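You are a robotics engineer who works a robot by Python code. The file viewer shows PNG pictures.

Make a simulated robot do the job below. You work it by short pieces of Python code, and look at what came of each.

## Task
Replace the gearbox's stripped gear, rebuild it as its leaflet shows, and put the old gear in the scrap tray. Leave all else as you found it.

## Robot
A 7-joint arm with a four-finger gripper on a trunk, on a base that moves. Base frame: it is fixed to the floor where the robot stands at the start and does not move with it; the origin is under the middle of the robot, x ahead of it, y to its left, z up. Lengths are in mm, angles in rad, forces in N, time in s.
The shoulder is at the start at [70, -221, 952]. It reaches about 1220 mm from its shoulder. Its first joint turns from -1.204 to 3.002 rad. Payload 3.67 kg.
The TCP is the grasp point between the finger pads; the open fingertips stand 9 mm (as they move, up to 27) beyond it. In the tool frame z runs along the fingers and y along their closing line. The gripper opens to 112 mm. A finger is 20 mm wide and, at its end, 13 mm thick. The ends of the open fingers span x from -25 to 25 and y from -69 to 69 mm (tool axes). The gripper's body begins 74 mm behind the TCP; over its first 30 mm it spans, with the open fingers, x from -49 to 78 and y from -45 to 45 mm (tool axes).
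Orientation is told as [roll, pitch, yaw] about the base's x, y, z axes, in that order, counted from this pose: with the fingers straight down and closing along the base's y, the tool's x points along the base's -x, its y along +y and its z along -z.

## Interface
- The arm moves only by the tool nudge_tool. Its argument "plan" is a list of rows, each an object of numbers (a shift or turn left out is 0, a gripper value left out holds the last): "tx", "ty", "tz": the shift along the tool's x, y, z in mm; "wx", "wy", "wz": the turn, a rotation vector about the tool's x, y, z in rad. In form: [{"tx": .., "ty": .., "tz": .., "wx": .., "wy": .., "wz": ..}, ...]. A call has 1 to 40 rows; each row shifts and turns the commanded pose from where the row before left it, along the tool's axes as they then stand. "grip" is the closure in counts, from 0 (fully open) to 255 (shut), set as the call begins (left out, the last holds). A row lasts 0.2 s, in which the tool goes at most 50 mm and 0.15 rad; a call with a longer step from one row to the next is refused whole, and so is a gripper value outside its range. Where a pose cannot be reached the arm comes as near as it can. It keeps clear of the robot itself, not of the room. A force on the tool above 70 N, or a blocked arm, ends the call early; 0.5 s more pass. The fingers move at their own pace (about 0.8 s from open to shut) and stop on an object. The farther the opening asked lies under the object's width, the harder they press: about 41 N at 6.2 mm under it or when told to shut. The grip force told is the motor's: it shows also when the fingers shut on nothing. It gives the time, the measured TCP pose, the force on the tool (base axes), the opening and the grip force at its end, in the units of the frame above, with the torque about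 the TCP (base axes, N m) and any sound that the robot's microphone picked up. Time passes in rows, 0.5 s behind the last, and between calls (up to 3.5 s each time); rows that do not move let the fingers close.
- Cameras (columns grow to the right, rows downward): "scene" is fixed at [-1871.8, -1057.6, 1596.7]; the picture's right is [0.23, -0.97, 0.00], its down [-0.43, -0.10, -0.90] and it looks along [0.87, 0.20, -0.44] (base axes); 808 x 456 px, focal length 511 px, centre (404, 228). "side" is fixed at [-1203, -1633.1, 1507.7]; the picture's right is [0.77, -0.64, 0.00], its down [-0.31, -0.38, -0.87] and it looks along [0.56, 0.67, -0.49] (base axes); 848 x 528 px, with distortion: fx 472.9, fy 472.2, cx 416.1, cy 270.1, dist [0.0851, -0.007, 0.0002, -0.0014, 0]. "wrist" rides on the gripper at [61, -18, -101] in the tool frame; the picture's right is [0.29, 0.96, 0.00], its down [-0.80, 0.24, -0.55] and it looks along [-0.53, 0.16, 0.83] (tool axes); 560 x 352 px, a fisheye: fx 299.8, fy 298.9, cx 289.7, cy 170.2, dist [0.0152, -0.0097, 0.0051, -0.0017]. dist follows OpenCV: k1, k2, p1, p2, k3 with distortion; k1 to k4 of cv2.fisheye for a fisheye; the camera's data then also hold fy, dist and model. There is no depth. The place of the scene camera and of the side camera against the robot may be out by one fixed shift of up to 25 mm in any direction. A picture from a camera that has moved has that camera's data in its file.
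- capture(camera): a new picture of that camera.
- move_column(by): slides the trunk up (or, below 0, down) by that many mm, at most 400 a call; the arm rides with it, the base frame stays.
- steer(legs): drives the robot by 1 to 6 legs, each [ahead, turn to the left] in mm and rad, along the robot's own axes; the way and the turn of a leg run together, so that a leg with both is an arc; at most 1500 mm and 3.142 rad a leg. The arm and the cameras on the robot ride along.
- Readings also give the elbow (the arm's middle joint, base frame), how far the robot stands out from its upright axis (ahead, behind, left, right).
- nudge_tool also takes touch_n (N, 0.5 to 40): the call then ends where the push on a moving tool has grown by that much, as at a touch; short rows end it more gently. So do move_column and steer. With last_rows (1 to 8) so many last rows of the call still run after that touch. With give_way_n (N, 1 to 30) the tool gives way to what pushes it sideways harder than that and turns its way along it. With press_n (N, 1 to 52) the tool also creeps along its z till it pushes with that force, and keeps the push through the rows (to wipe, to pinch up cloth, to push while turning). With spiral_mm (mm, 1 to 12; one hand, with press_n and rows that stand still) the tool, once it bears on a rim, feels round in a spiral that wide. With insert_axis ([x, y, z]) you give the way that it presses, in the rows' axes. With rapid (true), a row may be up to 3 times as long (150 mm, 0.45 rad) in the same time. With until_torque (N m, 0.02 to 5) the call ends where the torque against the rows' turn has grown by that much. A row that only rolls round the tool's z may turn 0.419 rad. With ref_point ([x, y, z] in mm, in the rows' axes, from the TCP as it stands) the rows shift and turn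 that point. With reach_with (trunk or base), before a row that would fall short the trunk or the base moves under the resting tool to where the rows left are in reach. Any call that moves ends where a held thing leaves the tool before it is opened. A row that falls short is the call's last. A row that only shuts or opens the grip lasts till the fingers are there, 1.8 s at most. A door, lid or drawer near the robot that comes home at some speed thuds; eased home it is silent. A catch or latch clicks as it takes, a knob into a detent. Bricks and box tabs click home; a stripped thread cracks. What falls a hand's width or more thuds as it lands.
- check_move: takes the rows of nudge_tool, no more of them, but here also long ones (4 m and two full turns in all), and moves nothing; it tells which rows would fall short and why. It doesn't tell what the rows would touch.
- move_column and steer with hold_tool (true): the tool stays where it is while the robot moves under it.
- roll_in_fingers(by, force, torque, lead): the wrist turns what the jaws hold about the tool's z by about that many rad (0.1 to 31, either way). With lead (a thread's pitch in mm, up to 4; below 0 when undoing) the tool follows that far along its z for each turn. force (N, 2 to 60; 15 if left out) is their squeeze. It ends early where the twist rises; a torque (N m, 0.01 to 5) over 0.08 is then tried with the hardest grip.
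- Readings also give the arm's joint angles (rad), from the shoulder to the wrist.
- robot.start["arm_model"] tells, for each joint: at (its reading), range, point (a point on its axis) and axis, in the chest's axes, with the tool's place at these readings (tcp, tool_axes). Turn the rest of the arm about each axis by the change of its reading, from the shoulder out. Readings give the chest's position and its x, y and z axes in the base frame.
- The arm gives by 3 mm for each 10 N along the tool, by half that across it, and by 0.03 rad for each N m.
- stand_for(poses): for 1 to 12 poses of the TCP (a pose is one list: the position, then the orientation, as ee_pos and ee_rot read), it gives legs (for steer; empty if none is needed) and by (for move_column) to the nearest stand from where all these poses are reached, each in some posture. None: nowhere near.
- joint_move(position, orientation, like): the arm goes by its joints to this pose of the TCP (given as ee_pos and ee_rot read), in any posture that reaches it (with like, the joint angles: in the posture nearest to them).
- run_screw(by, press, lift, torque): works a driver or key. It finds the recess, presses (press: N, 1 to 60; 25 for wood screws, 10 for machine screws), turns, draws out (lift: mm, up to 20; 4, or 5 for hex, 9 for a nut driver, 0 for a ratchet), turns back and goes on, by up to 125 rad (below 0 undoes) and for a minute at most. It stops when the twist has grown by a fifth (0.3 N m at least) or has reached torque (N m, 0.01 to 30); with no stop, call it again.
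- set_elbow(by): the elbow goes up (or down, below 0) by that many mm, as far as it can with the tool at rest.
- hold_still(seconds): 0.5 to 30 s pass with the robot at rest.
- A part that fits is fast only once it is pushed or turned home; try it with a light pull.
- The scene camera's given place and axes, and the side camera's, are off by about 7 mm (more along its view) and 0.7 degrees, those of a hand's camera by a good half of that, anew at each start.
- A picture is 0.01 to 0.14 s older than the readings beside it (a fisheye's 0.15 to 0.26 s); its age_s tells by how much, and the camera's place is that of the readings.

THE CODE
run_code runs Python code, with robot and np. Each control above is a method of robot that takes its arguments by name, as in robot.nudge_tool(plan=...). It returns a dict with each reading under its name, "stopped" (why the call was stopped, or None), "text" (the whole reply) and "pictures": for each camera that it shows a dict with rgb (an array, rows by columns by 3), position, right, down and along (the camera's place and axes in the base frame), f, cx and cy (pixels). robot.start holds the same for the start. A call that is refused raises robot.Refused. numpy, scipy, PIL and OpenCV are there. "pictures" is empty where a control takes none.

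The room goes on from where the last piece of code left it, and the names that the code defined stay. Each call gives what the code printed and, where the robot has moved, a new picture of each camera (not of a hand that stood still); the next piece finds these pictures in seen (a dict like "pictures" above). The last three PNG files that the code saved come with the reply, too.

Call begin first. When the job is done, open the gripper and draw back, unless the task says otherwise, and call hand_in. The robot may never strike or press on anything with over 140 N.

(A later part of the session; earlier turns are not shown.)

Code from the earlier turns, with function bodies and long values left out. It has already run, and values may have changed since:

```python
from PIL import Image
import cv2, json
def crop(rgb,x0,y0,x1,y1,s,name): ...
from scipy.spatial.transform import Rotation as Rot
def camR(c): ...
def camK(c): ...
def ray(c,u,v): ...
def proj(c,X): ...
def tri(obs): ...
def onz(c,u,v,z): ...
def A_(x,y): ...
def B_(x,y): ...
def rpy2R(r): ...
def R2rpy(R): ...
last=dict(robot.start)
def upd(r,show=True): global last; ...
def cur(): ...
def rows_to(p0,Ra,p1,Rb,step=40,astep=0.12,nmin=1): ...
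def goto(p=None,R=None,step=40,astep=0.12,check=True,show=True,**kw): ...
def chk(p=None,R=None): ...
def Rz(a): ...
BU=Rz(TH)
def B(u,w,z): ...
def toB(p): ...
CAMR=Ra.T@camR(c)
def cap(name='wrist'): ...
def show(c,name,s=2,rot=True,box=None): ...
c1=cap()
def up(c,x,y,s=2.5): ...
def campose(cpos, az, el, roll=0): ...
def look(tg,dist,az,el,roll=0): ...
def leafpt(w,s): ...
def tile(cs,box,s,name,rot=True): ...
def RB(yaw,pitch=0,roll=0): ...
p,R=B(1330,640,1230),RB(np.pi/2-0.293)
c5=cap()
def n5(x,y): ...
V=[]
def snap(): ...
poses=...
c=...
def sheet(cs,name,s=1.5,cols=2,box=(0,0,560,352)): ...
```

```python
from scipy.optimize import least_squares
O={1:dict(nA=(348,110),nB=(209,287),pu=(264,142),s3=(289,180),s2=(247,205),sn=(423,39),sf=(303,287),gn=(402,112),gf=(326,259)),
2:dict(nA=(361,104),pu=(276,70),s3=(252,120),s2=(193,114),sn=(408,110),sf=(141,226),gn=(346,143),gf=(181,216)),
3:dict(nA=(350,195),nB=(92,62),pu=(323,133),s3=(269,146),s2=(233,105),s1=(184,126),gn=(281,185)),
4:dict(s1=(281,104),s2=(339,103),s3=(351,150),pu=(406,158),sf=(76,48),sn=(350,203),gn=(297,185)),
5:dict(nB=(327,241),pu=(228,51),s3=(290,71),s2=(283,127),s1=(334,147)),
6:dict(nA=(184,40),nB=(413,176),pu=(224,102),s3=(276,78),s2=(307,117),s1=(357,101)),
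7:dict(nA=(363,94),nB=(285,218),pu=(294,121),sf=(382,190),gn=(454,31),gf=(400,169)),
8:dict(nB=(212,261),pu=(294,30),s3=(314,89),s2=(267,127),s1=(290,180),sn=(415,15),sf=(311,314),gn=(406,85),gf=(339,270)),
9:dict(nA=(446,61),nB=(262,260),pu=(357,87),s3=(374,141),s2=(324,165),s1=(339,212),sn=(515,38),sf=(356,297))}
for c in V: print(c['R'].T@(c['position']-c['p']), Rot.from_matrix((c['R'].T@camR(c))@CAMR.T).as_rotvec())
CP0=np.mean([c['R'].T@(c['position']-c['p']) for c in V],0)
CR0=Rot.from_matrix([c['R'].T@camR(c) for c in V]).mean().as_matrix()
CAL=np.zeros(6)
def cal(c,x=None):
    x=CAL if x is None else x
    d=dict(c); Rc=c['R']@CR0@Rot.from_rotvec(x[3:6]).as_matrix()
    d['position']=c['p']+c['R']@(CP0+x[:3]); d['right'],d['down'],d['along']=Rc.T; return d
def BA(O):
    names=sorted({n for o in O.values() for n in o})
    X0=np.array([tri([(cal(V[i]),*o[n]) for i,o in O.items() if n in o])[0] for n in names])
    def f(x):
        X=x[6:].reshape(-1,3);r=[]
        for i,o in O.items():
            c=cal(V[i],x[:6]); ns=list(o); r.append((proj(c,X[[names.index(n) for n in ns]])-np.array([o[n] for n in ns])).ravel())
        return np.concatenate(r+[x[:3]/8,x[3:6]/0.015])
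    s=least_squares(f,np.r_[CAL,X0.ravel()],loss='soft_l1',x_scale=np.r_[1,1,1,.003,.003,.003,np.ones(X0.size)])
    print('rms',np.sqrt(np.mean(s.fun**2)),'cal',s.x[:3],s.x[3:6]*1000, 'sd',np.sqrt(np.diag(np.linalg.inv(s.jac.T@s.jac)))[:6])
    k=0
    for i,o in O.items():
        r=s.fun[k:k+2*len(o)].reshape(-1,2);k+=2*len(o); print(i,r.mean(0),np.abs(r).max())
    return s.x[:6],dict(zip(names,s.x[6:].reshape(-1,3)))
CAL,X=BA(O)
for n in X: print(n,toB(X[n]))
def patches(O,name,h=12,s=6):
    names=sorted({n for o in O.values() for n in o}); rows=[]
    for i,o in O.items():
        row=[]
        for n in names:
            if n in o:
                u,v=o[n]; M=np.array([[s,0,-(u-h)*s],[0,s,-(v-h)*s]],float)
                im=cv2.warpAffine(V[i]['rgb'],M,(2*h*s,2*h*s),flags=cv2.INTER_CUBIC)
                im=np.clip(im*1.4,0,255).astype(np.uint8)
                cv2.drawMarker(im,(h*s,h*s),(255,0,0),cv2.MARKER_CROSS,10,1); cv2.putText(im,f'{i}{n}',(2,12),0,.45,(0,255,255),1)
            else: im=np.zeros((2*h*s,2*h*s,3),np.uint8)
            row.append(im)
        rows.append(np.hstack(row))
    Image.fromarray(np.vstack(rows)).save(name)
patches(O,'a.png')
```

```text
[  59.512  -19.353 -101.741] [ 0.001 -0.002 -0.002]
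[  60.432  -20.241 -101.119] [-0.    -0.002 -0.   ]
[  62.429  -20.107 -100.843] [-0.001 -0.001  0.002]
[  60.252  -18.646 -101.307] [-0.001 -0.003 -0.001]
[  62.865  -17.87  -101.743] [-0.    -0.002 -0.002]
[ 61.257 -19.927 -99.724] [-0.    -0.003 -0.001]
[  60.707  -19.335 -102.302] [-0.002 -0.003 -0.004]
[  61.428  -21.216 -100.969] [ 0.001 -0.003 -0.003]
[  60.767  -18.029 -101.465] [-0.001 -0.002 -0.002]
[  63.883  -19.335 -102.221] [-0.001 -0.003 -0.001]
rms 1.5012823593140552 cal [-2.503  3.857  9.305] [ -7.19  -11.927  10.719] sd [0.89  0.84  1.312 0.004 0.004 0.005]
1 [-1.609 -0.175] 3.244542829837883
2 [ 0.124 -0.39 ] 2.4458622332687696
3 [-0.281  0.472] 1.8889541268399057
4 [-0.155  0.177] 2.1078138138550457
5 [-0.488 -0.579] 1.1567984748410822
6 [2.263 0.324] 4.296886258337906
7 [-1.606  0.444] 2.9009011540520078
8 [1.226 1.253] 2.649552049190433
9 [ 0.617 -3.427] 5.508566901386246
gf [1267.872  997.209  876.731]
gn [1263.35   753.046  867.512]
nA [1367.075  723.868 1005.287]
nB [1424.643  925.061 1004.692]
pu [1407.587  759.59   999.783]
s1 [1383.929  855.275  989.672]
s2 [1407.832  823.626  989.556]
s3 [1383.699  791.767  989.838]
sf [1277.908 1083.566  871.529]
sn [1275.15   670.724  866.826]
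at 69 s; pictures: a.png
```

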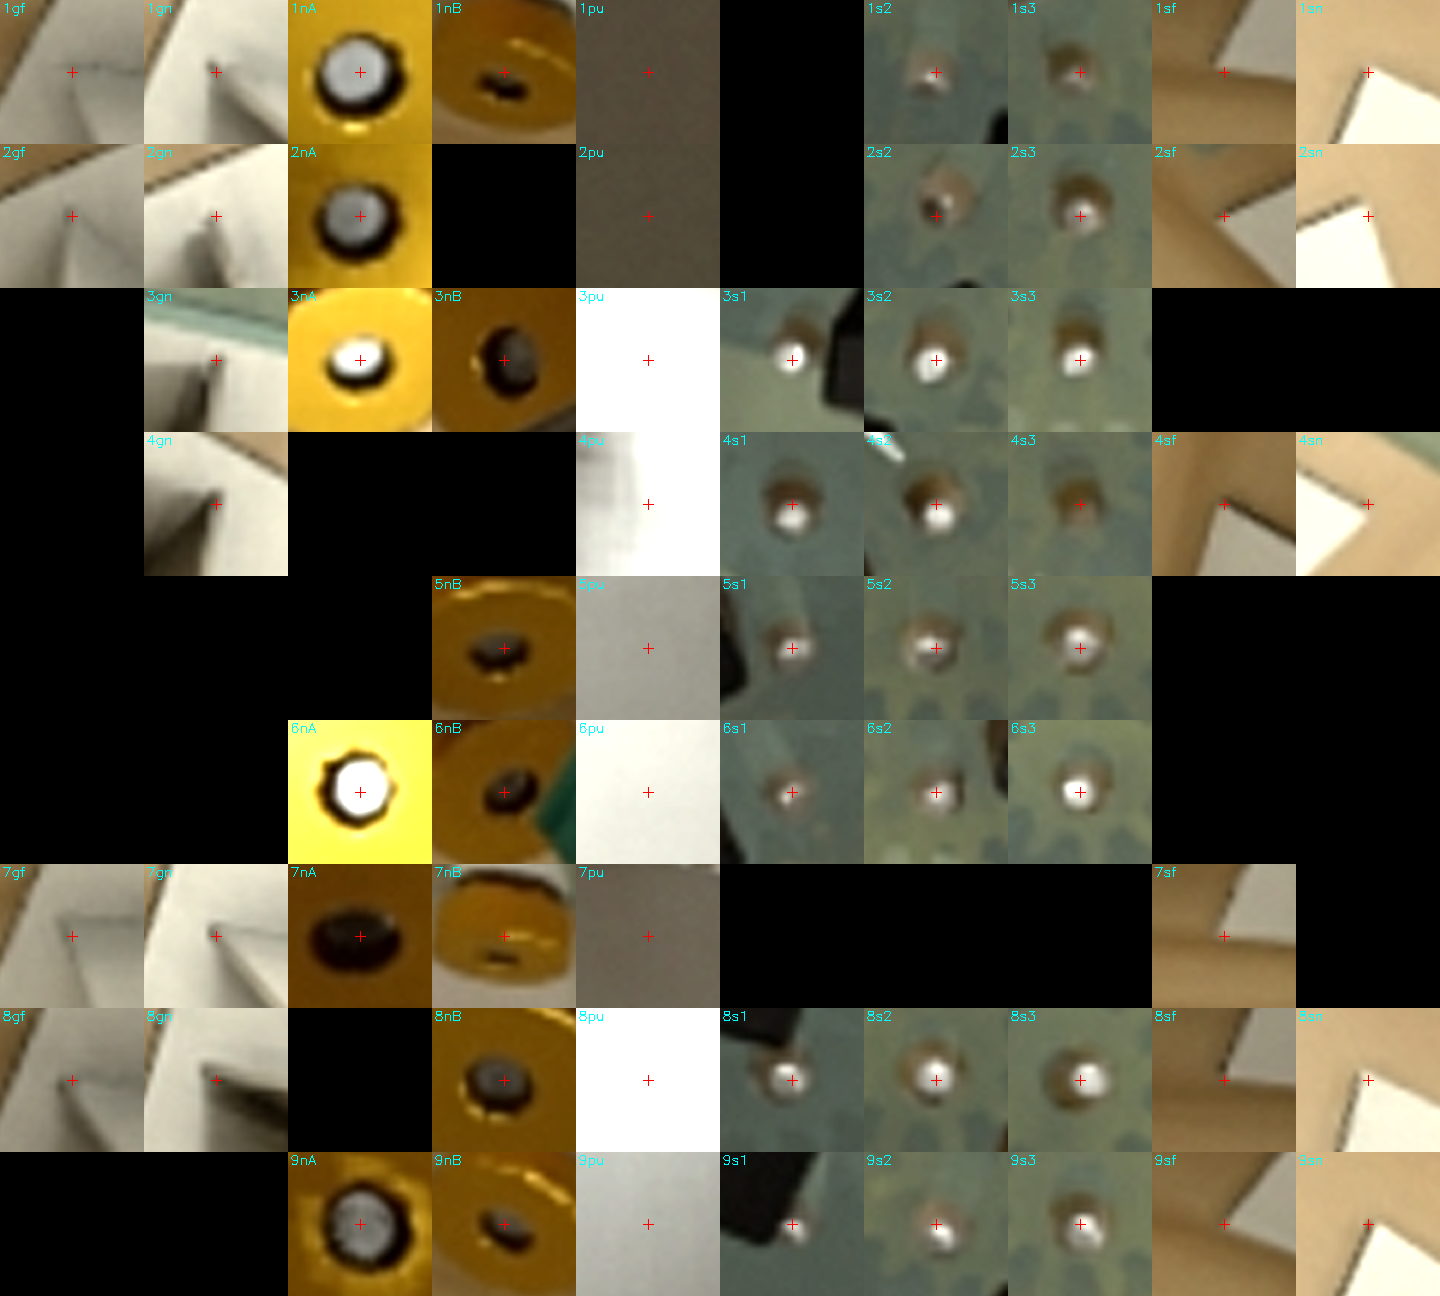

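```python
def adj(i,n,dx,dy): O[i][n]=(O[i][n][0]+dx/6,O[i][n][1]+dy/6)
for a in [(1,'gf',-2,-6),(1,'gn',-5,-6),(1,'nA',0,3),(1,'nB',-2,15),(1,'s2',-5,6),(1,'s3',-2,0),(1,'sf',-11,-4),(1,'sn',0,-5),
(2,'gf',-3,-9),(2,'gn',-10,2),(2,'nA',-2,5),(2,'s2',2,-8),(2,'s3',2,-3),(2,'sf',0,0),(2,'sn',-3,-11),
(3,'gn',3,-3),(3,'nA',0,3),(3,'nB',6,2),(3,'s1',-1,-3),(3,'s2',-3,2),(3,'s3',-1,-1),
(4,'gn',2,-11),(4,'s1',0,10),(4,'s2',2,10),(4,'s3',0,8),(4,'sf',0,2),(4,'sn',0,7),
(5,'nB',-5,3),(5,'s1',2,0),(5,'s2',-3,0),(5,'s3',0,-4),(6,'nA',-2,-3),(6,'nB',6,0),(6,'s2',4,2),(6,'s3',-1,0),
(7,'gf',-13,-18),(7,'gn',-4,-6),(7,'nA',-5,5),(7,'nB',-2,22),(7,'sf',-10,2),
(8,'gf',-10,2),(8,'gn',-10,-12),(8,'nB',-5,4),(8,'s1',-4,-2),(8,'s2',0,-3),(8,'s3',7,-1),(8,'sf',0,-1),(8,'sn',-4,-7),
(9,'nA',7,4),(9,'nB',2,6),(9,'s1',2,4),(9,'s2',5,9),(9,'s3',4,7),(9,'sf',2,3),(9,'sn',4,0)]: adj(*a)
CAL=np.zeros(6); print('tcp based'); x1,X1=BA(O)
cal_t=cal
def cal(c,x=None):
    x=CAL if x is None else x
    d=dict(c); Rg=Rot.from_matrix(camR(c)).as_matrix(); Rt=Rg@CR0.T; Rc=Rg@Rot.from_rotvec(x[3:6]).as_matrix()
    d['position']=c['position']+Rt@x[:3]; d['right'],d['down'],d['along']=Rc.T; return d
print('cam based'); x2,X2=BA(O)
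for n in X: print(n,toB(X1[n]),toB(X2[n]))
print(CP0); print(robot.capture(camera='wrist')['text'])
```

```text
tcp based
rms 1.4005296789515378 cal [-4.037  3.177 10.019] [-2.492 -6.121  9.38 ] sd [0.856 0.776 1.272 0.004 0.004 0.004]
1 [-1.624 -0.156] 3.036687211281219
2 [ 0.188 -0.229] 1.0768395532534214
3 [-0.482  0.904] 1.9023192290993336
4 [0.023 0.036] 0.7810127171983083
5 [-0.416 -0.673] 0.9781694682353645
6 [1.608 0.412] 1.905070617960007
7 [-1.129  0.219] 1.9395845003059264
8 [1.296 1.433] 2.407547114772214
9 [ 0.289 -3.871] 5.626189363618529
cam based
rms 0.920347143901324 cal [-5.241  2.54  15.248] [-3.952 -3.29   7.399] sd [0.744 0.7   1.049 0.003 0.004 0.004]
1 [-1.074  0.038] 2.0258071431797475
2 [0.635 0.56 ] 1.4636968191974518
3 [-0.106 -0.719] 1.2717174836772926
4 [-0.029  1.309] 3.0334461034871794
5 [-0.209 -0.019] 1.7798443426087829
6 [ 0.631 -0.369] 1.138630180781206
7 [0.544 0.812] 2.7497737660064843
8 [-0.483  0.281] 1.1592921680889958
9 [ 0.118 -1.939] 2.4792139039432826
gf [1265.436 1002.051  867.014] [1268.181  997.929  867.24 ]
gn [1264.475  752.081  865.949] [1268.06   752.13   866.468]
nA [1367.181  724.27  1005.627] [1369.186  724.978 1003.873]
nB [1423.925  922.272 1006.821] [1423.569  918.912 1005.663]
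pu [1407.654  759.882  999.696] [1408.547  760.166  998.054]
s1 [1383.827  854.994  989.435] [1384.254  853.271  988.622]
s2 [1407.538  823.187  990.187] [1407.893  822.232  988.464]
s3 [1383.676  791.505  989.566] [1384.588  791.038  988.228]
sf [1277.87  1081.205  870.407] [1279.867 1076.444  869.966]
sn [1275.657  669.222  866.093] [1278.737  670.852  866.569]
[  61.353  -19.406 -101.343]
taken
at 69 s; pictures: none, as the robot has not moved
```

```python
for i in range(4):
    r=robot.hold_still(seconds=0.5); c=cap(); print(r['ee_pos'],r['ee_rot'],c['position'],c['along'],r['joint angles'],r['chest position'],r['robot x, y, heading'])
r=robot.nudge_tool(plan=[{}]); c=r['pictures'].get('wrist'); print(r['ee_pos'],r['ee_rot'], c and c['position'])
def toolcam(x):
    d=dict(V[1]); Rc=CR0@Rot.from_rotvec(x[3:6]).as_matrix(); d['position']=CP0+x[:3]; d['right'],d['down'],d['along']=Rc.T; return d
FP=np.array([[x,y,9] for y in(-56,56) for x in (25,5,-5,-25)],float)
im=cv2.resize(V[6]['rgb'],None,fx=3,fy=3,interpolation=cv2.INTER_CUBIC); im=np.clip(im*1.5,0,255).astype(np.uint8)
for x,col in[(np.zeros(6),(255,0,0)),(x2,(255,255,0))]:
    uv=proj(toolcam(x),FP); print(uv.round(1).tolist())
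    for u,v in uv: cv2.drawMarker(im,(int(u*3+1),int(v*3+1)),col,cv2.MARKER_CROSS,12,1)
Image.fromarray(im).save('a.png')
```

```text
[1619.7, -7.9, 1081.8] [-0.302, 0.004, 1.069] [1580.   -55.9 1183.5] [ 0.337  0.416 -0.845] [2.505, 0.613, 0.311, 1.583, -1.098, -1.093, -0.037] [680.1, -77.9, 1152.2] [682.0, -78.6, 0.595]
[1619.7, -8.0, 1081.9] [-0.302, 0.004, 1.069] [1580.   -56.  1183.5] [ 0.337  0.416 -0.845] [2.505, 0.613, 0.311, 1.583, -1.098, -1.093, -0.037] [680.0, -78.0, 1152.2] [682.0, -78.6, 0.595]
[1619.7, -8.0, 1081.9] [-0.302, 0.004, 1.069] [1580.   -56.  1183.5] [ 0.337  0.416 -0.845] [2.505, 0.613, 0.311, 1.583, -1.098, -1.093, -0.037] [680.0, -78.0, 1152.2] [682.0, -78.6, 0.595]
[1619.7, -7.9, 1081.8] [-0.302, 0.004, 1.069] [1580.   -55.9 1183.4] [ 0.337  0.416 -0.845] [2.505, 0.613, 0.311, 1.583, -1.098, -1.093, -0.037] [680.0, -78.0, 1152.2] [682.0, -78.6, 0.595]
[1619.7, -8.0, 1081.8] [-0.302, 0.004, 1.069] None
[[171.7, 64.6], [165.9, 110.2], [163.9, 130.9], [161.3, 168.0], [428.7, 138.4], [408.6, 174.0], [398.9, 190.2], [380.7, 219.5]]
[[151.6, 59.8], [147.1, 112.0], [145.9, 135.4], [145.3, 176.4], [445.1, 141.4], [421.8, 181.1], [410.7, 199.0], [389.8, 230.7]]
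at 71 s; pictures: scene, wrist, side, a.png
```

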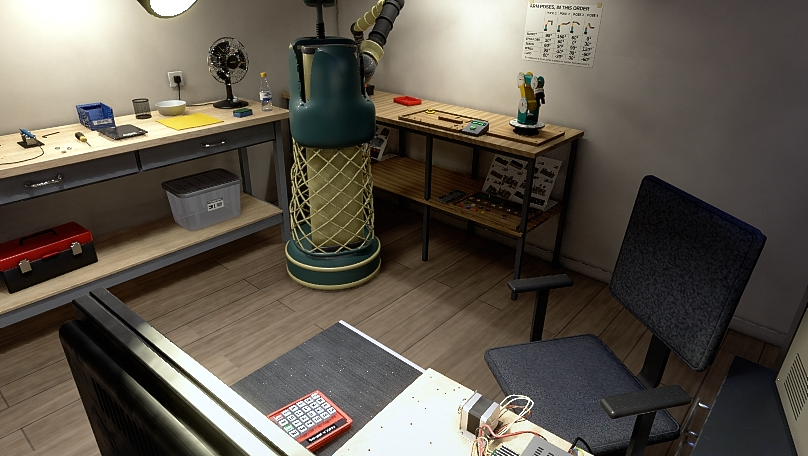

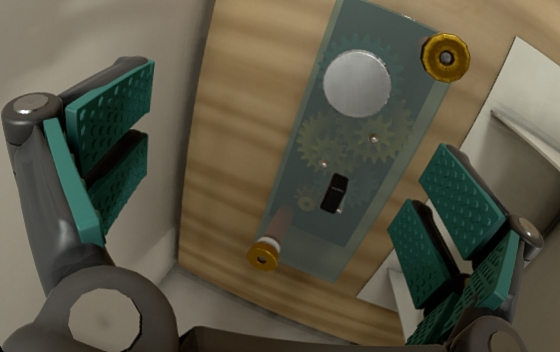

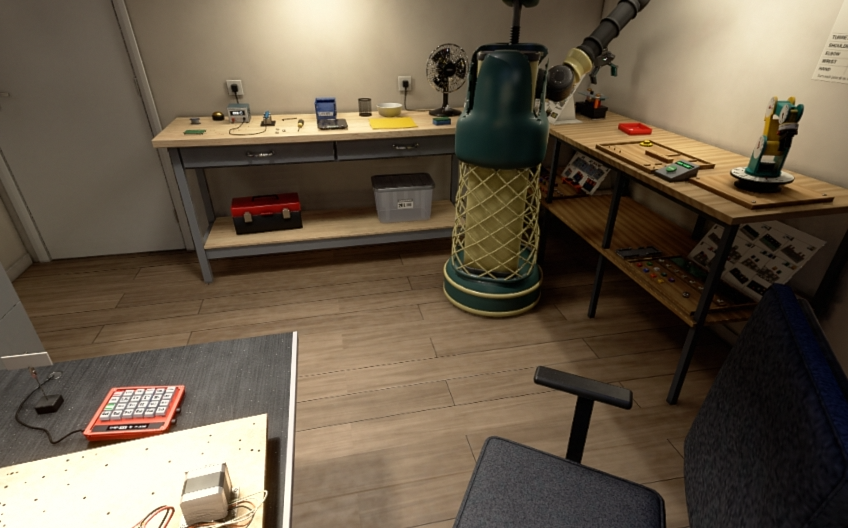

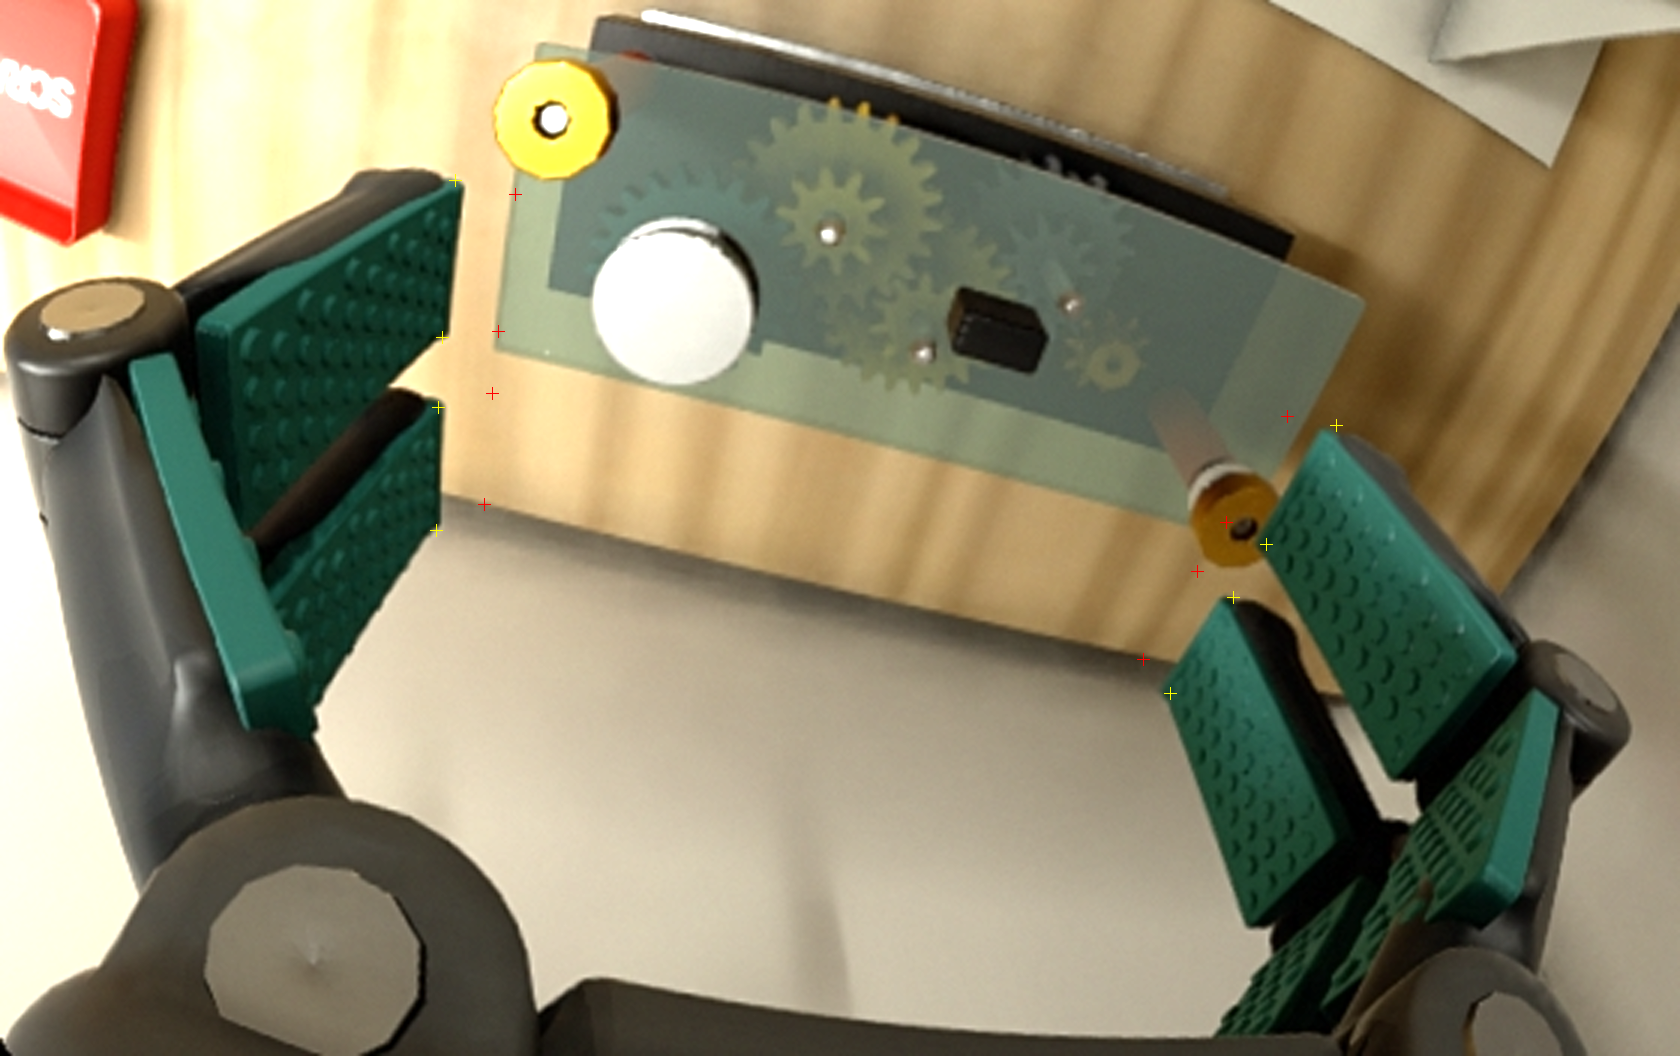

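```python
FUV=(np.array([[462,183],[449,336],[441,401],[440,520],[1326,429],[1255,542],[1226,596],[1160,690]],float)-1)/3
def BA2(O,fw=1.0):
    names=sorted({n for o in O.values() for n in o})
    X0=np.array([tri([(cal(V[i]),*o[n]) for i,o in O.items() if n in o])[0] for n in names]); ids=list(O)
    def f(x):
        X=x[9:9+X0.size].reshape(-1,3);E=x[9+X0.size:].reshape(-1,3);r=[]
        for k,(i,o) in enumerate(O.items()):
            c=cal(V[i],x[:6]); c['position']=c['position']+E[k]; ns=list(o); r.append((proj(c,X[[names.index(n) for n in ns]])-np.array([o[n] for n in ns])).ravel()/0.5)
        FPx=np.array([[a,b,x[8]] for b in(-56,56) for a in (x[6],x[7],-x[7],-x[6])])
        r.append((proj(toolcam(x),FPx)-FUV).ravel()/0.7*fw)
        return np.concatenate(r+[E.ravel()/0.5,[(x[6]-25)/1,(x[7]-5)/1,(x[8]-9)/0.7]])
    s=least_squares(f,np.r_[x2,25,5,9,X0.ravel(),np.zeros(3*len(O))],x_scale='jac')
    print('rms',np.sqrt(np.mean(s.fun**2)),'cal',s.x[:3],s.x[3:6]*1000,s.x[6:9], 'sd',np.sqrt(np.diag(np.linalg.inv(s.jac.T@s.jac)))[:6]); print(s.x[9+X0.size:].reshape(-1,3))
    print(s.fun[-3-3*len(O)-16:-3-3*len(O)])
    return s.x[:6],dict(zip(names,s.x[9:9+X0.size].reshape(-1,3)))
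CAL,X=BA2(O)
for n in X: print(n,toB(X[n]))
goto(B(1400,620,1120),RB(np.pi/2),show=False)
goto(B(1330,400,1120),RB(0.6),show=False)
c=snap()
goto(B(1230,50,1100),RB(-0.3)); c=snap(); print(c['q'])
sheet(V[-2:],'a.png',2,1)
```

```text
rms 0.8388171438899645 cal [-4.761  2.47  13.596] [-1.665 -0.72   1.905] [24.637  4.808  9.364] sd [0.211 0.239 0.637 0.001 0.001 0.001]
[[ 1.082 -0.672 -0.149]
 [-0.839 -0.081  0.174]
 [ 0.528  0.228 -0.35 ]
 [-1.421  0.71   0.331]
 [-0.226 -0.336  0.608]
 [-0.273  0.332 -0.043]
 [ 0.047  0.439  0.532]
 [ 0.737  0.487 -0.432]
 [ 0.366 -1.107 -0.672]]
[ 0.067 -0.061 -0.713 -0.446  1.223  0.208  0.066  1.119 -0.239 -0.666  1.098  0.865 -0.201 -0.591  2.026 -0.78 ]
gf [1265.69   998.998  865.276]
gn [1267.357  750.988  865.284]
nA [1369.063  724.118 1003.874]
nB [1423.131  920.937 1004.6  ]
pu [1408.57   759.714  997.496]
s1 [1383.66   853.989  987.211]
s2 [1407.74   822.542  987.722]
s3 [1384.259  790.852  987.343]
sf [1276.908 1078.166  868.069]
sn [1278.49   668.473  864.905]
t 81.6 pos [1097.0, -556.6, 1097.4] rot [0.005, 0.002, -0.811] F [0.5, 0.5, 0.0] M [0.02, -0.04, 0.02] open 111.9 ff 0.1 stop None
    ["joints allow a turn about the tool's z of: [1.745, -4.189]"]
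[1.707, 2.557, 2.009, 2.375, -1.264, -2.0, 1.265]
at 83 s; pictures: scene, wrist, side, a.png
```

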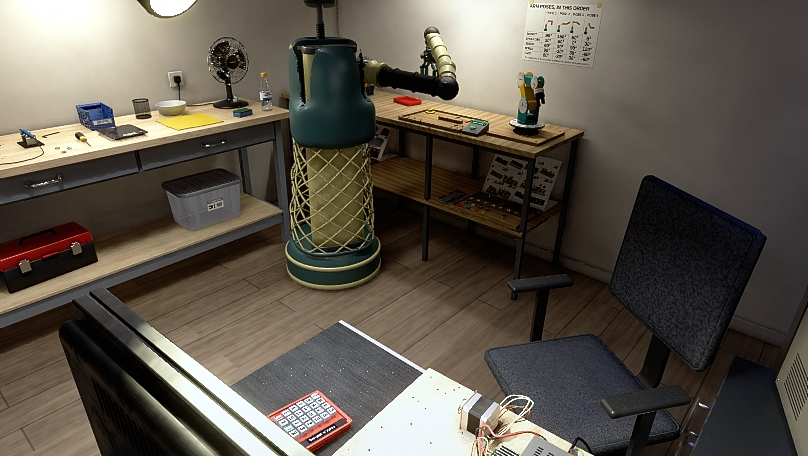

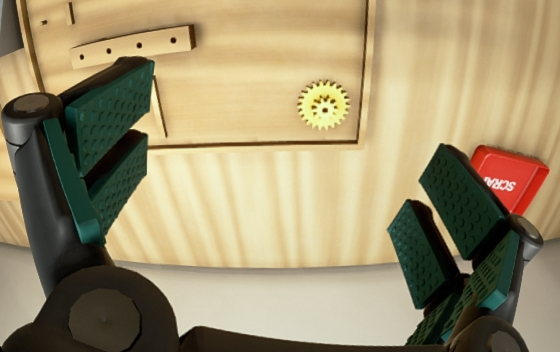

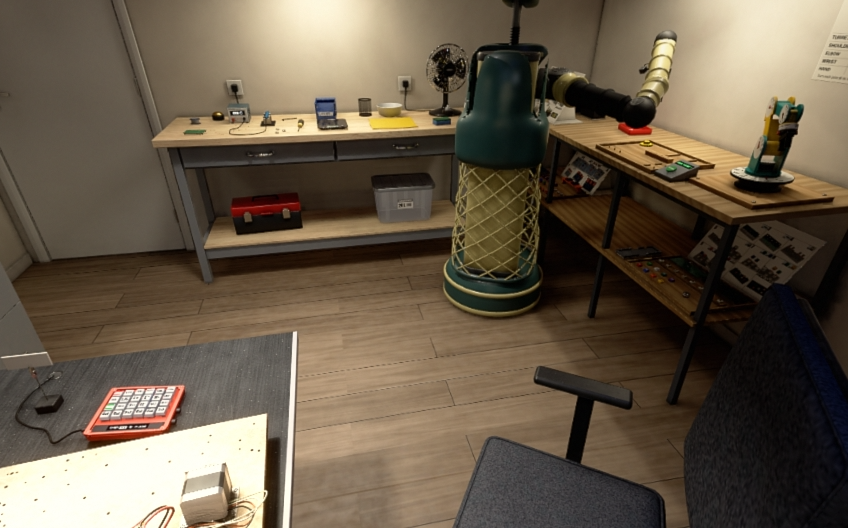

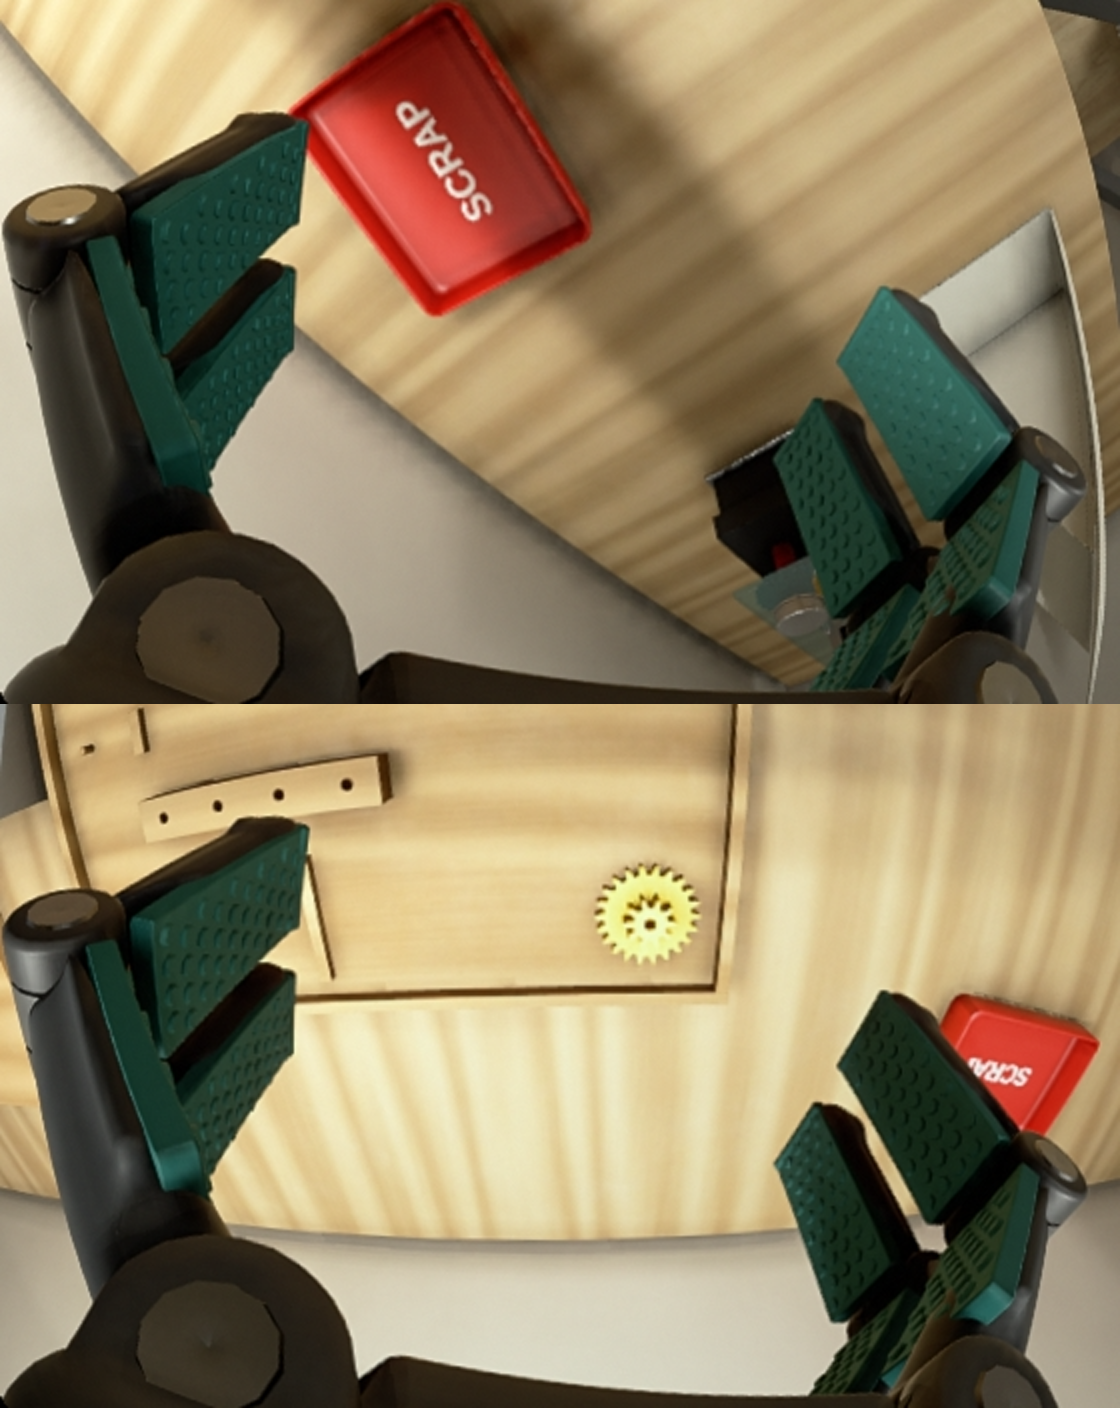

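```python
print('elbow',toB(last['elbow']),last['chest position'])
cg=cal(V[-1]); cs=cal(V[-2])
print('gear',toB(onz(cg,325,110,885)),toB(onz(cg,323.5,104.5,875)),toB(onz(cg,297.5,104.5,875)),toB(onz(cg,350,104.5,875)))
print('tray corner',toB(onz(cg,358,143,868)),toB(onz(cg,367,0,868)))
for uv in [(222,0),(296,120),(217,158),(144,54)]: print('scrap',toB(onz(cs,*uv,885)))
print('edge',toB(onz(cs,520,0,864)),toB(onz(cs,552,110,864)))
r=goto(B(1330,400,1120),RB(0.6)); print(last['joint angles'],toB(last['elbow']))
r=goto(B(1400,620,1120),RB(np.pi/2)); print(last['joint angles'],toB(last['elbow']))
```

```text
elbow [ 957.178 -288.394 1108.6  ] [679.2, -77.4, 1149.6]
gear [1293.694   86.933  885.   ] [1291.124   86.247  875.   ] [1291.031   57.386  875.   ] [1290.829  116.192  875.   ]
tray corner [1344.021  131.98   868.   ] [1174.615  129.206  868.   ]
scrap [1347.541  315.676  885.   ]
scrap [1375.916  473.165  885.   ]
scrap [1486.715  450.143  885.   ]
scrap [1454.839  294.511  885.   ]
edge [1036.165  516.423  864.   ] [1034.966  709.613  864.   ]
t 85.7 pos [1359.5, -297.6, 1118.8] rot [0.004, -0.004, 0.091] F [0.1, -0.4, -0.3] M [-0.03, -0.01, 0.0] open 111.9 ff 0.1 stop None
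    ["joints allow a turn about the tool's z of: [1.92, -4.014]"]
[1.333, 1.737, 2.213, 2.157, -1.304, -1.88, 0.977] [1298.37   -53.626 1180.1  ]
t 88.7 pos [1523.1, -141.1, 1120.3] rot [0.002, 0.004, 1.064] F [0.3, 0.6, 0.0] M [0.03, 0.02, 0.01] open 111.9 ff 0.0 stop None
    ["joints allow a turn about the tool's z of: [2.967, -2.967]"]
[1.382, 1.258, 2.136, 1.777, -1.548, -1.963, 0.037] [1380.098  175.206 1161.8  ]
at 89 s; pictures: scene, wrist, side
```

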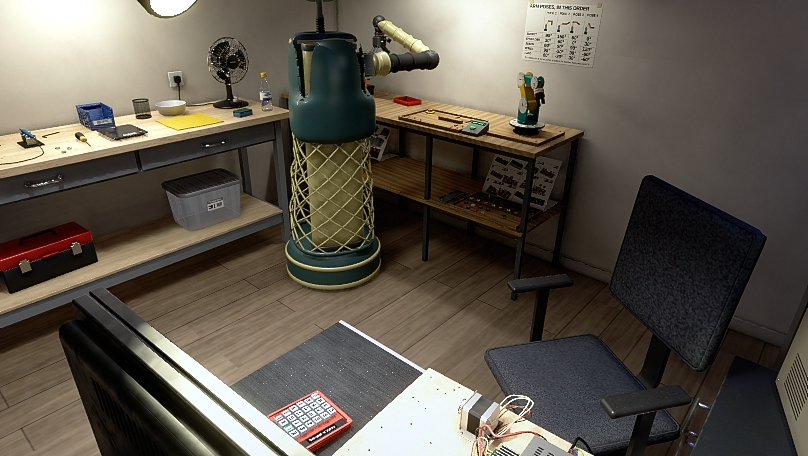

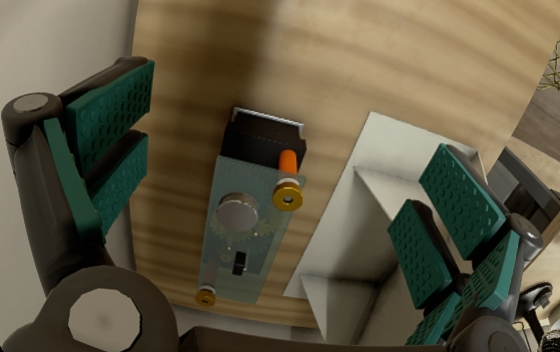

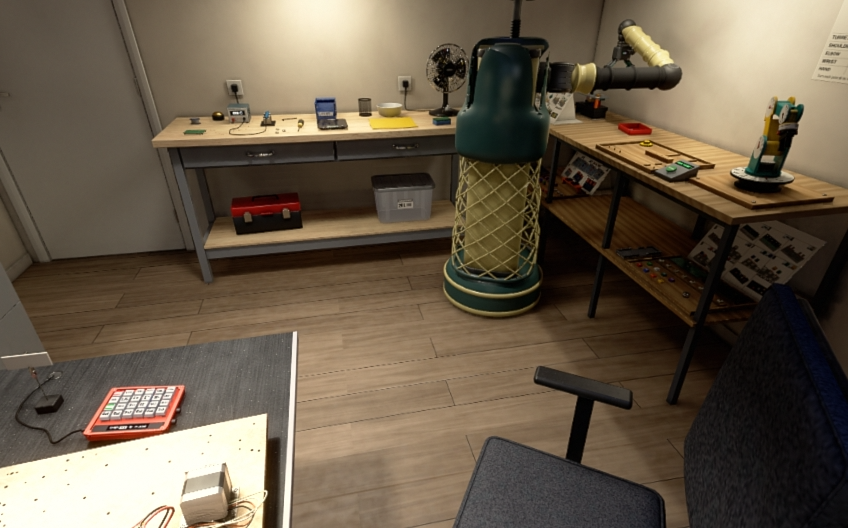

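```python
upd(robot.set_elbow(by=300)); print(last['joint angles'],toB(last['elbow']))
goto(B(1400,580,1100),RB(np.pi/2),show=False)
G=[]
for g in [60,100,140,170,200,225,255]:
    r=upd(robot.nudge_tool(plan=[{}],grip=g),False); c=snap(); c['open']=last['opening']; G.append(c); print(g,last['opening'],last['finger_force'])
sheet(G[:6],'a.png',2,3,(130,20,430,300))
sheet(G[6:],'b.png',3,1,(130,20,430,300))
upd(robot.nudge_tool(plan=[{}],grip=100),False)
```

```text
t 93.1 pos [1523.3, -140.3, 1121.1] rot [0.002, 0.004, 1.064] F [-0.4, 0.1, -0.5] M [0.0, 0.01, 0.0] open 111.9 ff 0.2 stop None
[1.382, 1.255, 2.135, 1.775, -1.548, -1.963, 0.037] [1380.727  177.159 1159.6  ]
60 86.2 0.1
100 67.8 0.0
140 51.0 0.0
170 36.9 0.0
200 24.1 0.0
225 12.7 0.1
255 0.3 33.7
at 107 s; pictures: scene, wrist, side, a.png, b.png
```

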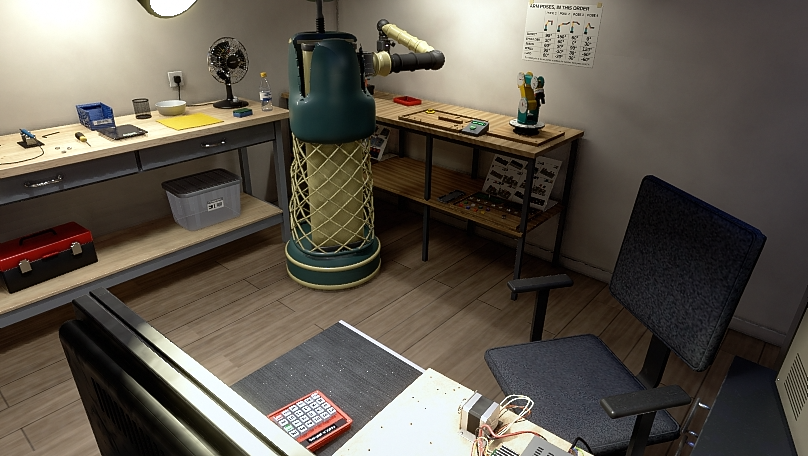

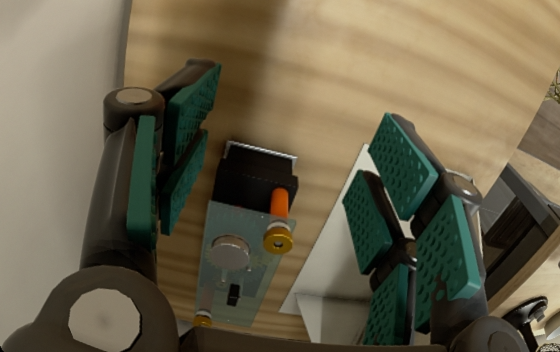

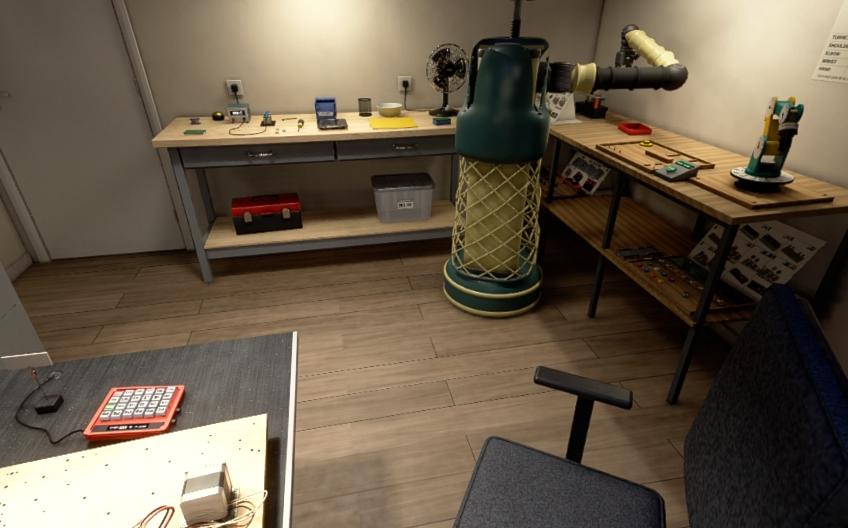

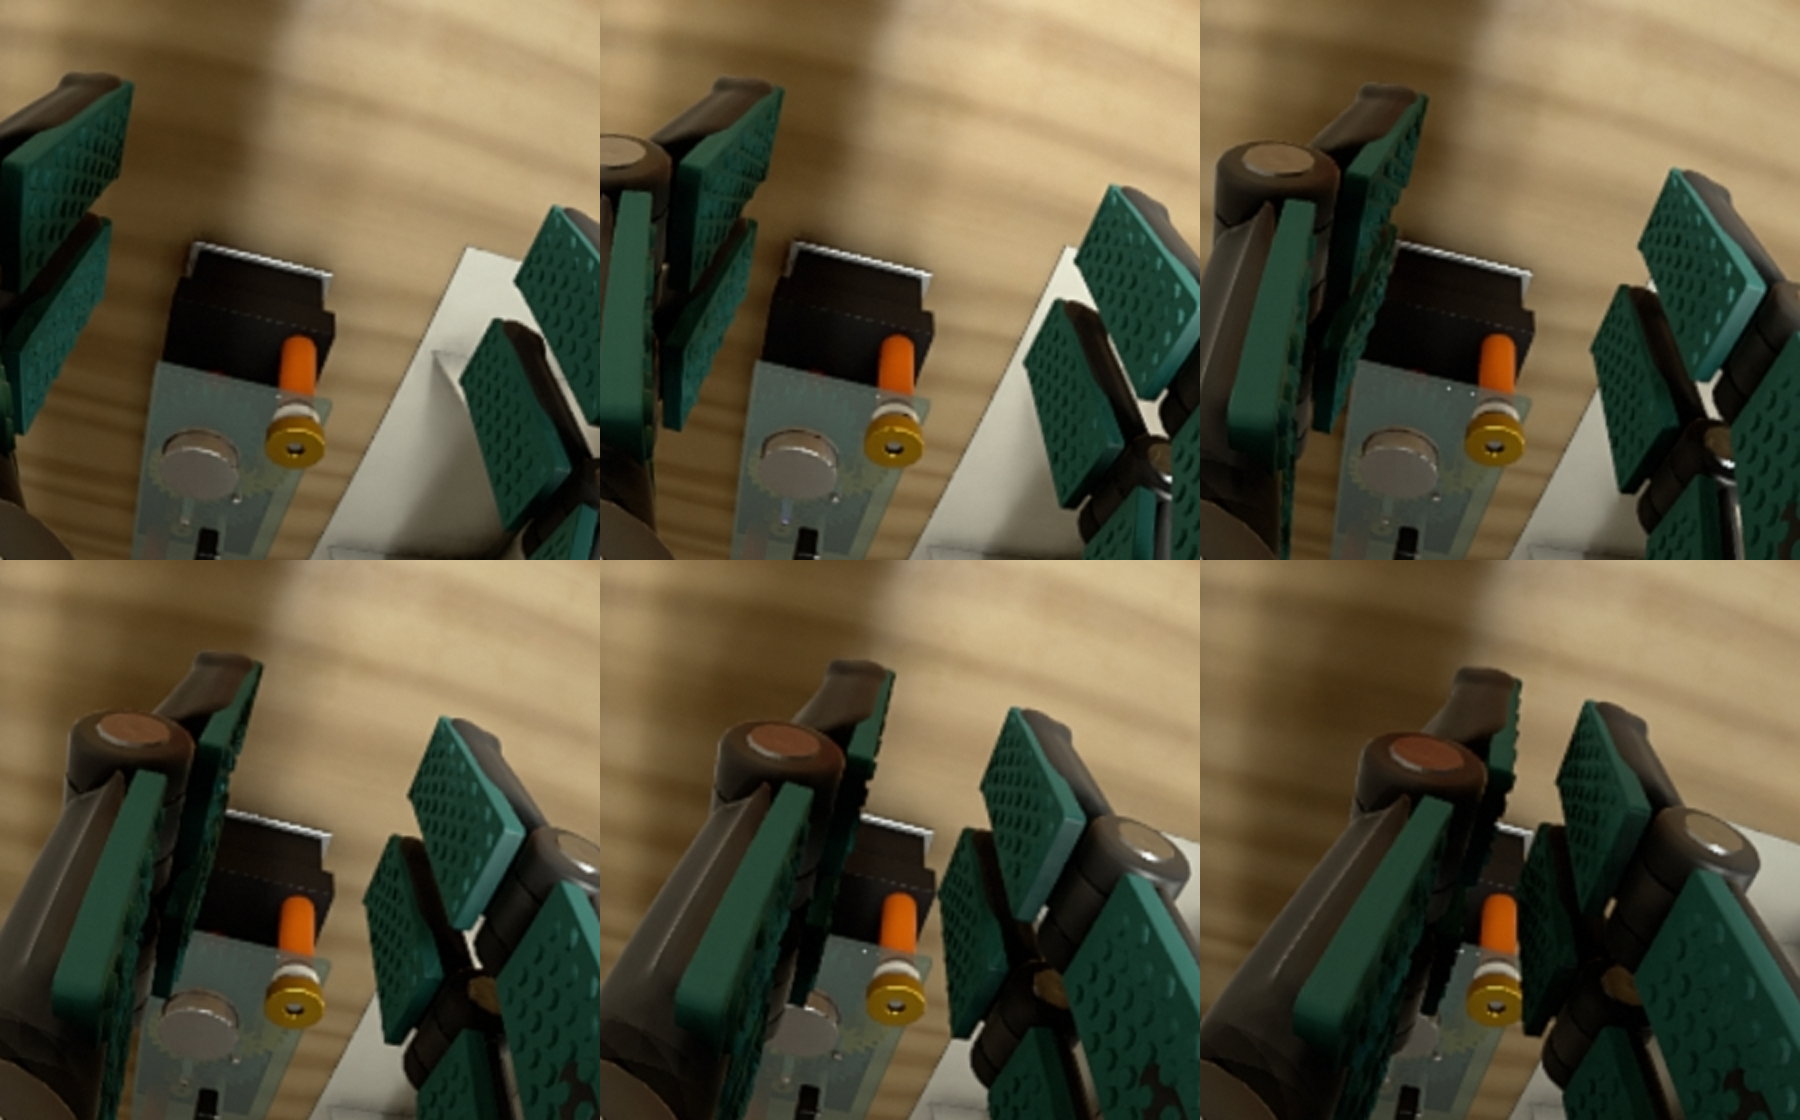

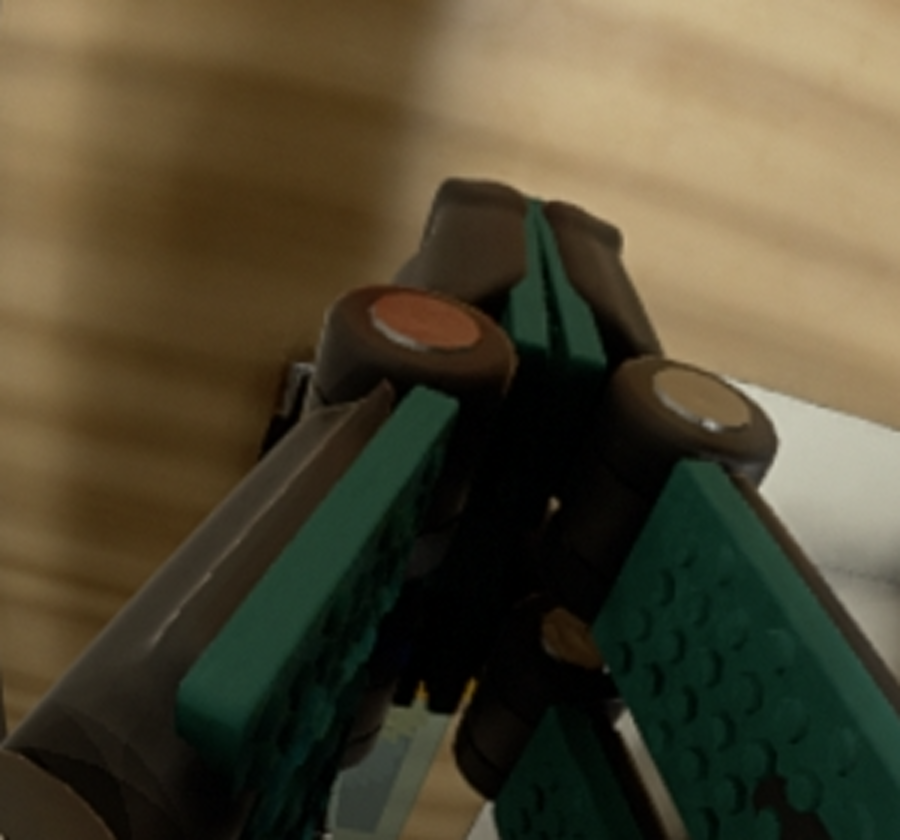

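```python
tc=toolcam(CAL)
T={86.2:[(133,84),(554,207),(514,279),(496,319),(459,378)],67.8:[(183,89),(512,185),(474,258),(456,299),(423,360)],51:[(227,96),(473,169),(437,244),(421,286),(390,347)],36.9:[(263,104),(441,157),(408,233),(393,275),(363,338)],24.1:[(295,112),(410,148),(379,224),(365,269),(338,331)],12.7:[(321,120),(384,141),(355,218),(341,264)]}
for op,uv in T.items():
    uv=(np.array(uv)-.5)/2+[130,20]; 
    def f(x): return (proj(tc,np.array([[24.6,-x[0]+x[2],x[1]],[24.6,x[0]+x[2],x[1]],[4.8,x[0]+x[2],x[1]],[-4.8,x[0]+x[2],x[1]],[-24.6,x[0]+x[2],x[1]]])[:len(uv)])-uv).ravel()
    s=least_squares(f,[op/2,20,0]); print(op,s.x*[2,1,1],np.abs(s.fun).max())
AM=robot.start['arm_model']
def FK(q,full=False):
    R=np.eye(3);t=np.zeros(3);pts=[]
    for i in range(7):
        a=np.array(AM['axis'][i]);a=a/np.linalg.norm(a);pt=np.array(AM['point'][i]); pts.append(R@pt+t)
        Ri=Rot.from_rotvec(a*(q[i]-AM['at'][i])).as_matrix(); t=t+R@(pt-Ri@pt); R=R@Ri
    C=np.array(last['chest axes']).T; cp=np.array(last['chest position'])
    p=C@(R@np.array(AM['tcp'])+t)+cp; Rt=C@R@np.array(AM['tool_axes']).T
    return (p,Rt,np.array(pts)@C.T+cp) if full else (p,Rt)
p,R=FK(last['joint angles']); print(p,last['ee_pos'],R2rpy(R),last['ee_rot'],last['chest position'])
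LIM=np.array(AM['range'])
def IK(p,R,q0,fix=None,w=0.0):
    q0=np.array(q0,float)
    def f(q):
        a,b=FK(q); r=[a-p,Rot.from_matrix(R.T@b).as_rotvec()*300,(q-q0)*0.5]
        if fix: r.append([(q[fix[0]]-fix[1])*300])
        return np.concatenate(r)
    s=least_squares(f,np.clip(q0,LIM[:,0]+1e-3,LIM[:,1]-1e-3),bounds=(LIM[:,0],LIM[:,1])); return s.x,np.linalg.norm(s.fun[:6])
pp,RR=B(1380,560,1130),RB(np.pi/2); q=last['joint angles']
for q3 in np.arange(2.1,0.2,-0.25):
    q,e=IK(pp,RR,q,(2,q3)); print(q,round(e,2),toB(FK(q,True)[2][3]))
```

```text
86.2 [85.802 19.393 -0.113] 1.5475815168516647
67.8 [68.002 23.663 -0.197] 1.8427430282947341
51 [51.12  25.64  -0.252] 1.6088549885969883
36.9 [37.213 26.914 -0.092] 1.6578392775672341
24.1 [24.139 26.987 -0.182] 2.070840090622056
12.7 [13.241 26.003 -0.368] 2.6627531902936425
[1505.959 -172.261 1099.962] [1507.0, -172.5, 1100.1] [-0.002  0.002  1.067] [0.0, 0.002, 1.063] [679.9, -78.5, 1176.9]
[ 1.419  1.381  2.1    1.9   -1.472 -1.939  0.06 ] 0.0 [1370.314  112.138 1175.289]
[ 1.638  1.398  1.85   1.9   -1.444 -1.893  0.054] 0.0 [1368.348  104.925 1194.99 ]
[ 1.861  1.404  1.6    1.9   -1.42  -1.853  0.048] 0.0 [1366.046   99.294 1212.648]
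[ 2.084  1.4    1.35   1.9   -1.396 -1.813  0.041] 0.0 [1363.261   94.449 1230.229]
[ 2.305  1.386  1.1    1.9   -1.369 -1.769  0.033] 0.0 [1359.62    89.957 1249.674]
[ 2.519  1.357  0.85   1.9   -1.336 -1.716  0.021] 0.0 [1354.314   85.643 1273.723]
[ 2.718  1.304  0.6    1.9   -1.289 -1.642  0.001] 0.0 [1345.416   81.903 1307.336]
[ 2.885  1.202  0.35   1.9   -1.21  -1.525 -0.038] 0.0 [1327.736   81.555 1360.508]
at 107 s; pictures: none, as the robot has not moved
```

```python
goto(pp,RR,show=False); q=last['joint angles']
for q3 in [1.6,1.0,0.5]:
    q,e=IK(pp,RR,q,(2,q3))
    upd(robot.joint_move(position=pp.tolist(),orientation=R2rpy(RR).tolist(),like=q.tolist())); print(last['joint angles'],toB(last['elbow']))
def tipz(op): return float(np.interp(op,[0,13,24,37,51,68,86,112],[25.5,26.3,27,26.9,25.7,23.7,19.4,9.4]))
def g4(op): return int(round(np.clip(255*(1-op/112),0,255)))
```

```text
t 110.4 pos [1478.0, -180.4, 1129.1] rot [-0.001, 0.001, 1.068] F [0.6, 0.0, 0.4] M [0.03, 0.01, 0.01] open 68.7 ff 0.1 stop None
[1.395, 1.372, 2.138, 1.895, -1.477, -1.958, 0.058] [1370.626  116.145 1167.8  ]
t 115.0 pos [1478.5, -181.9, 1130.3] rot [0.004, 0.001, 1.064] F [0.3, 0.6, -0.1] M [0.01, -0.05, -0.01] open 68.7 ff 0.0 stop None
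[1.408, 1.375, 2.122, 1.892, -1.47, -1.953, 0.056] [1372.134  113.436 1168.5  ]
t 120.8 pos [1478.5, -181.8, 1130.3] rot [-0.002, 0.004, 1.065] F [0.9, 0.8, -1.0] M [-0.02, 0.02, 0.01] open 68.7 ff 0.0 stop None
[1.443, 1.379, 2.082, 1.895, -1.47, -1.948, 0.058] [1368.657  113.103 1176.2  ]
at 121 s; pictures: scene, wrist, side
```

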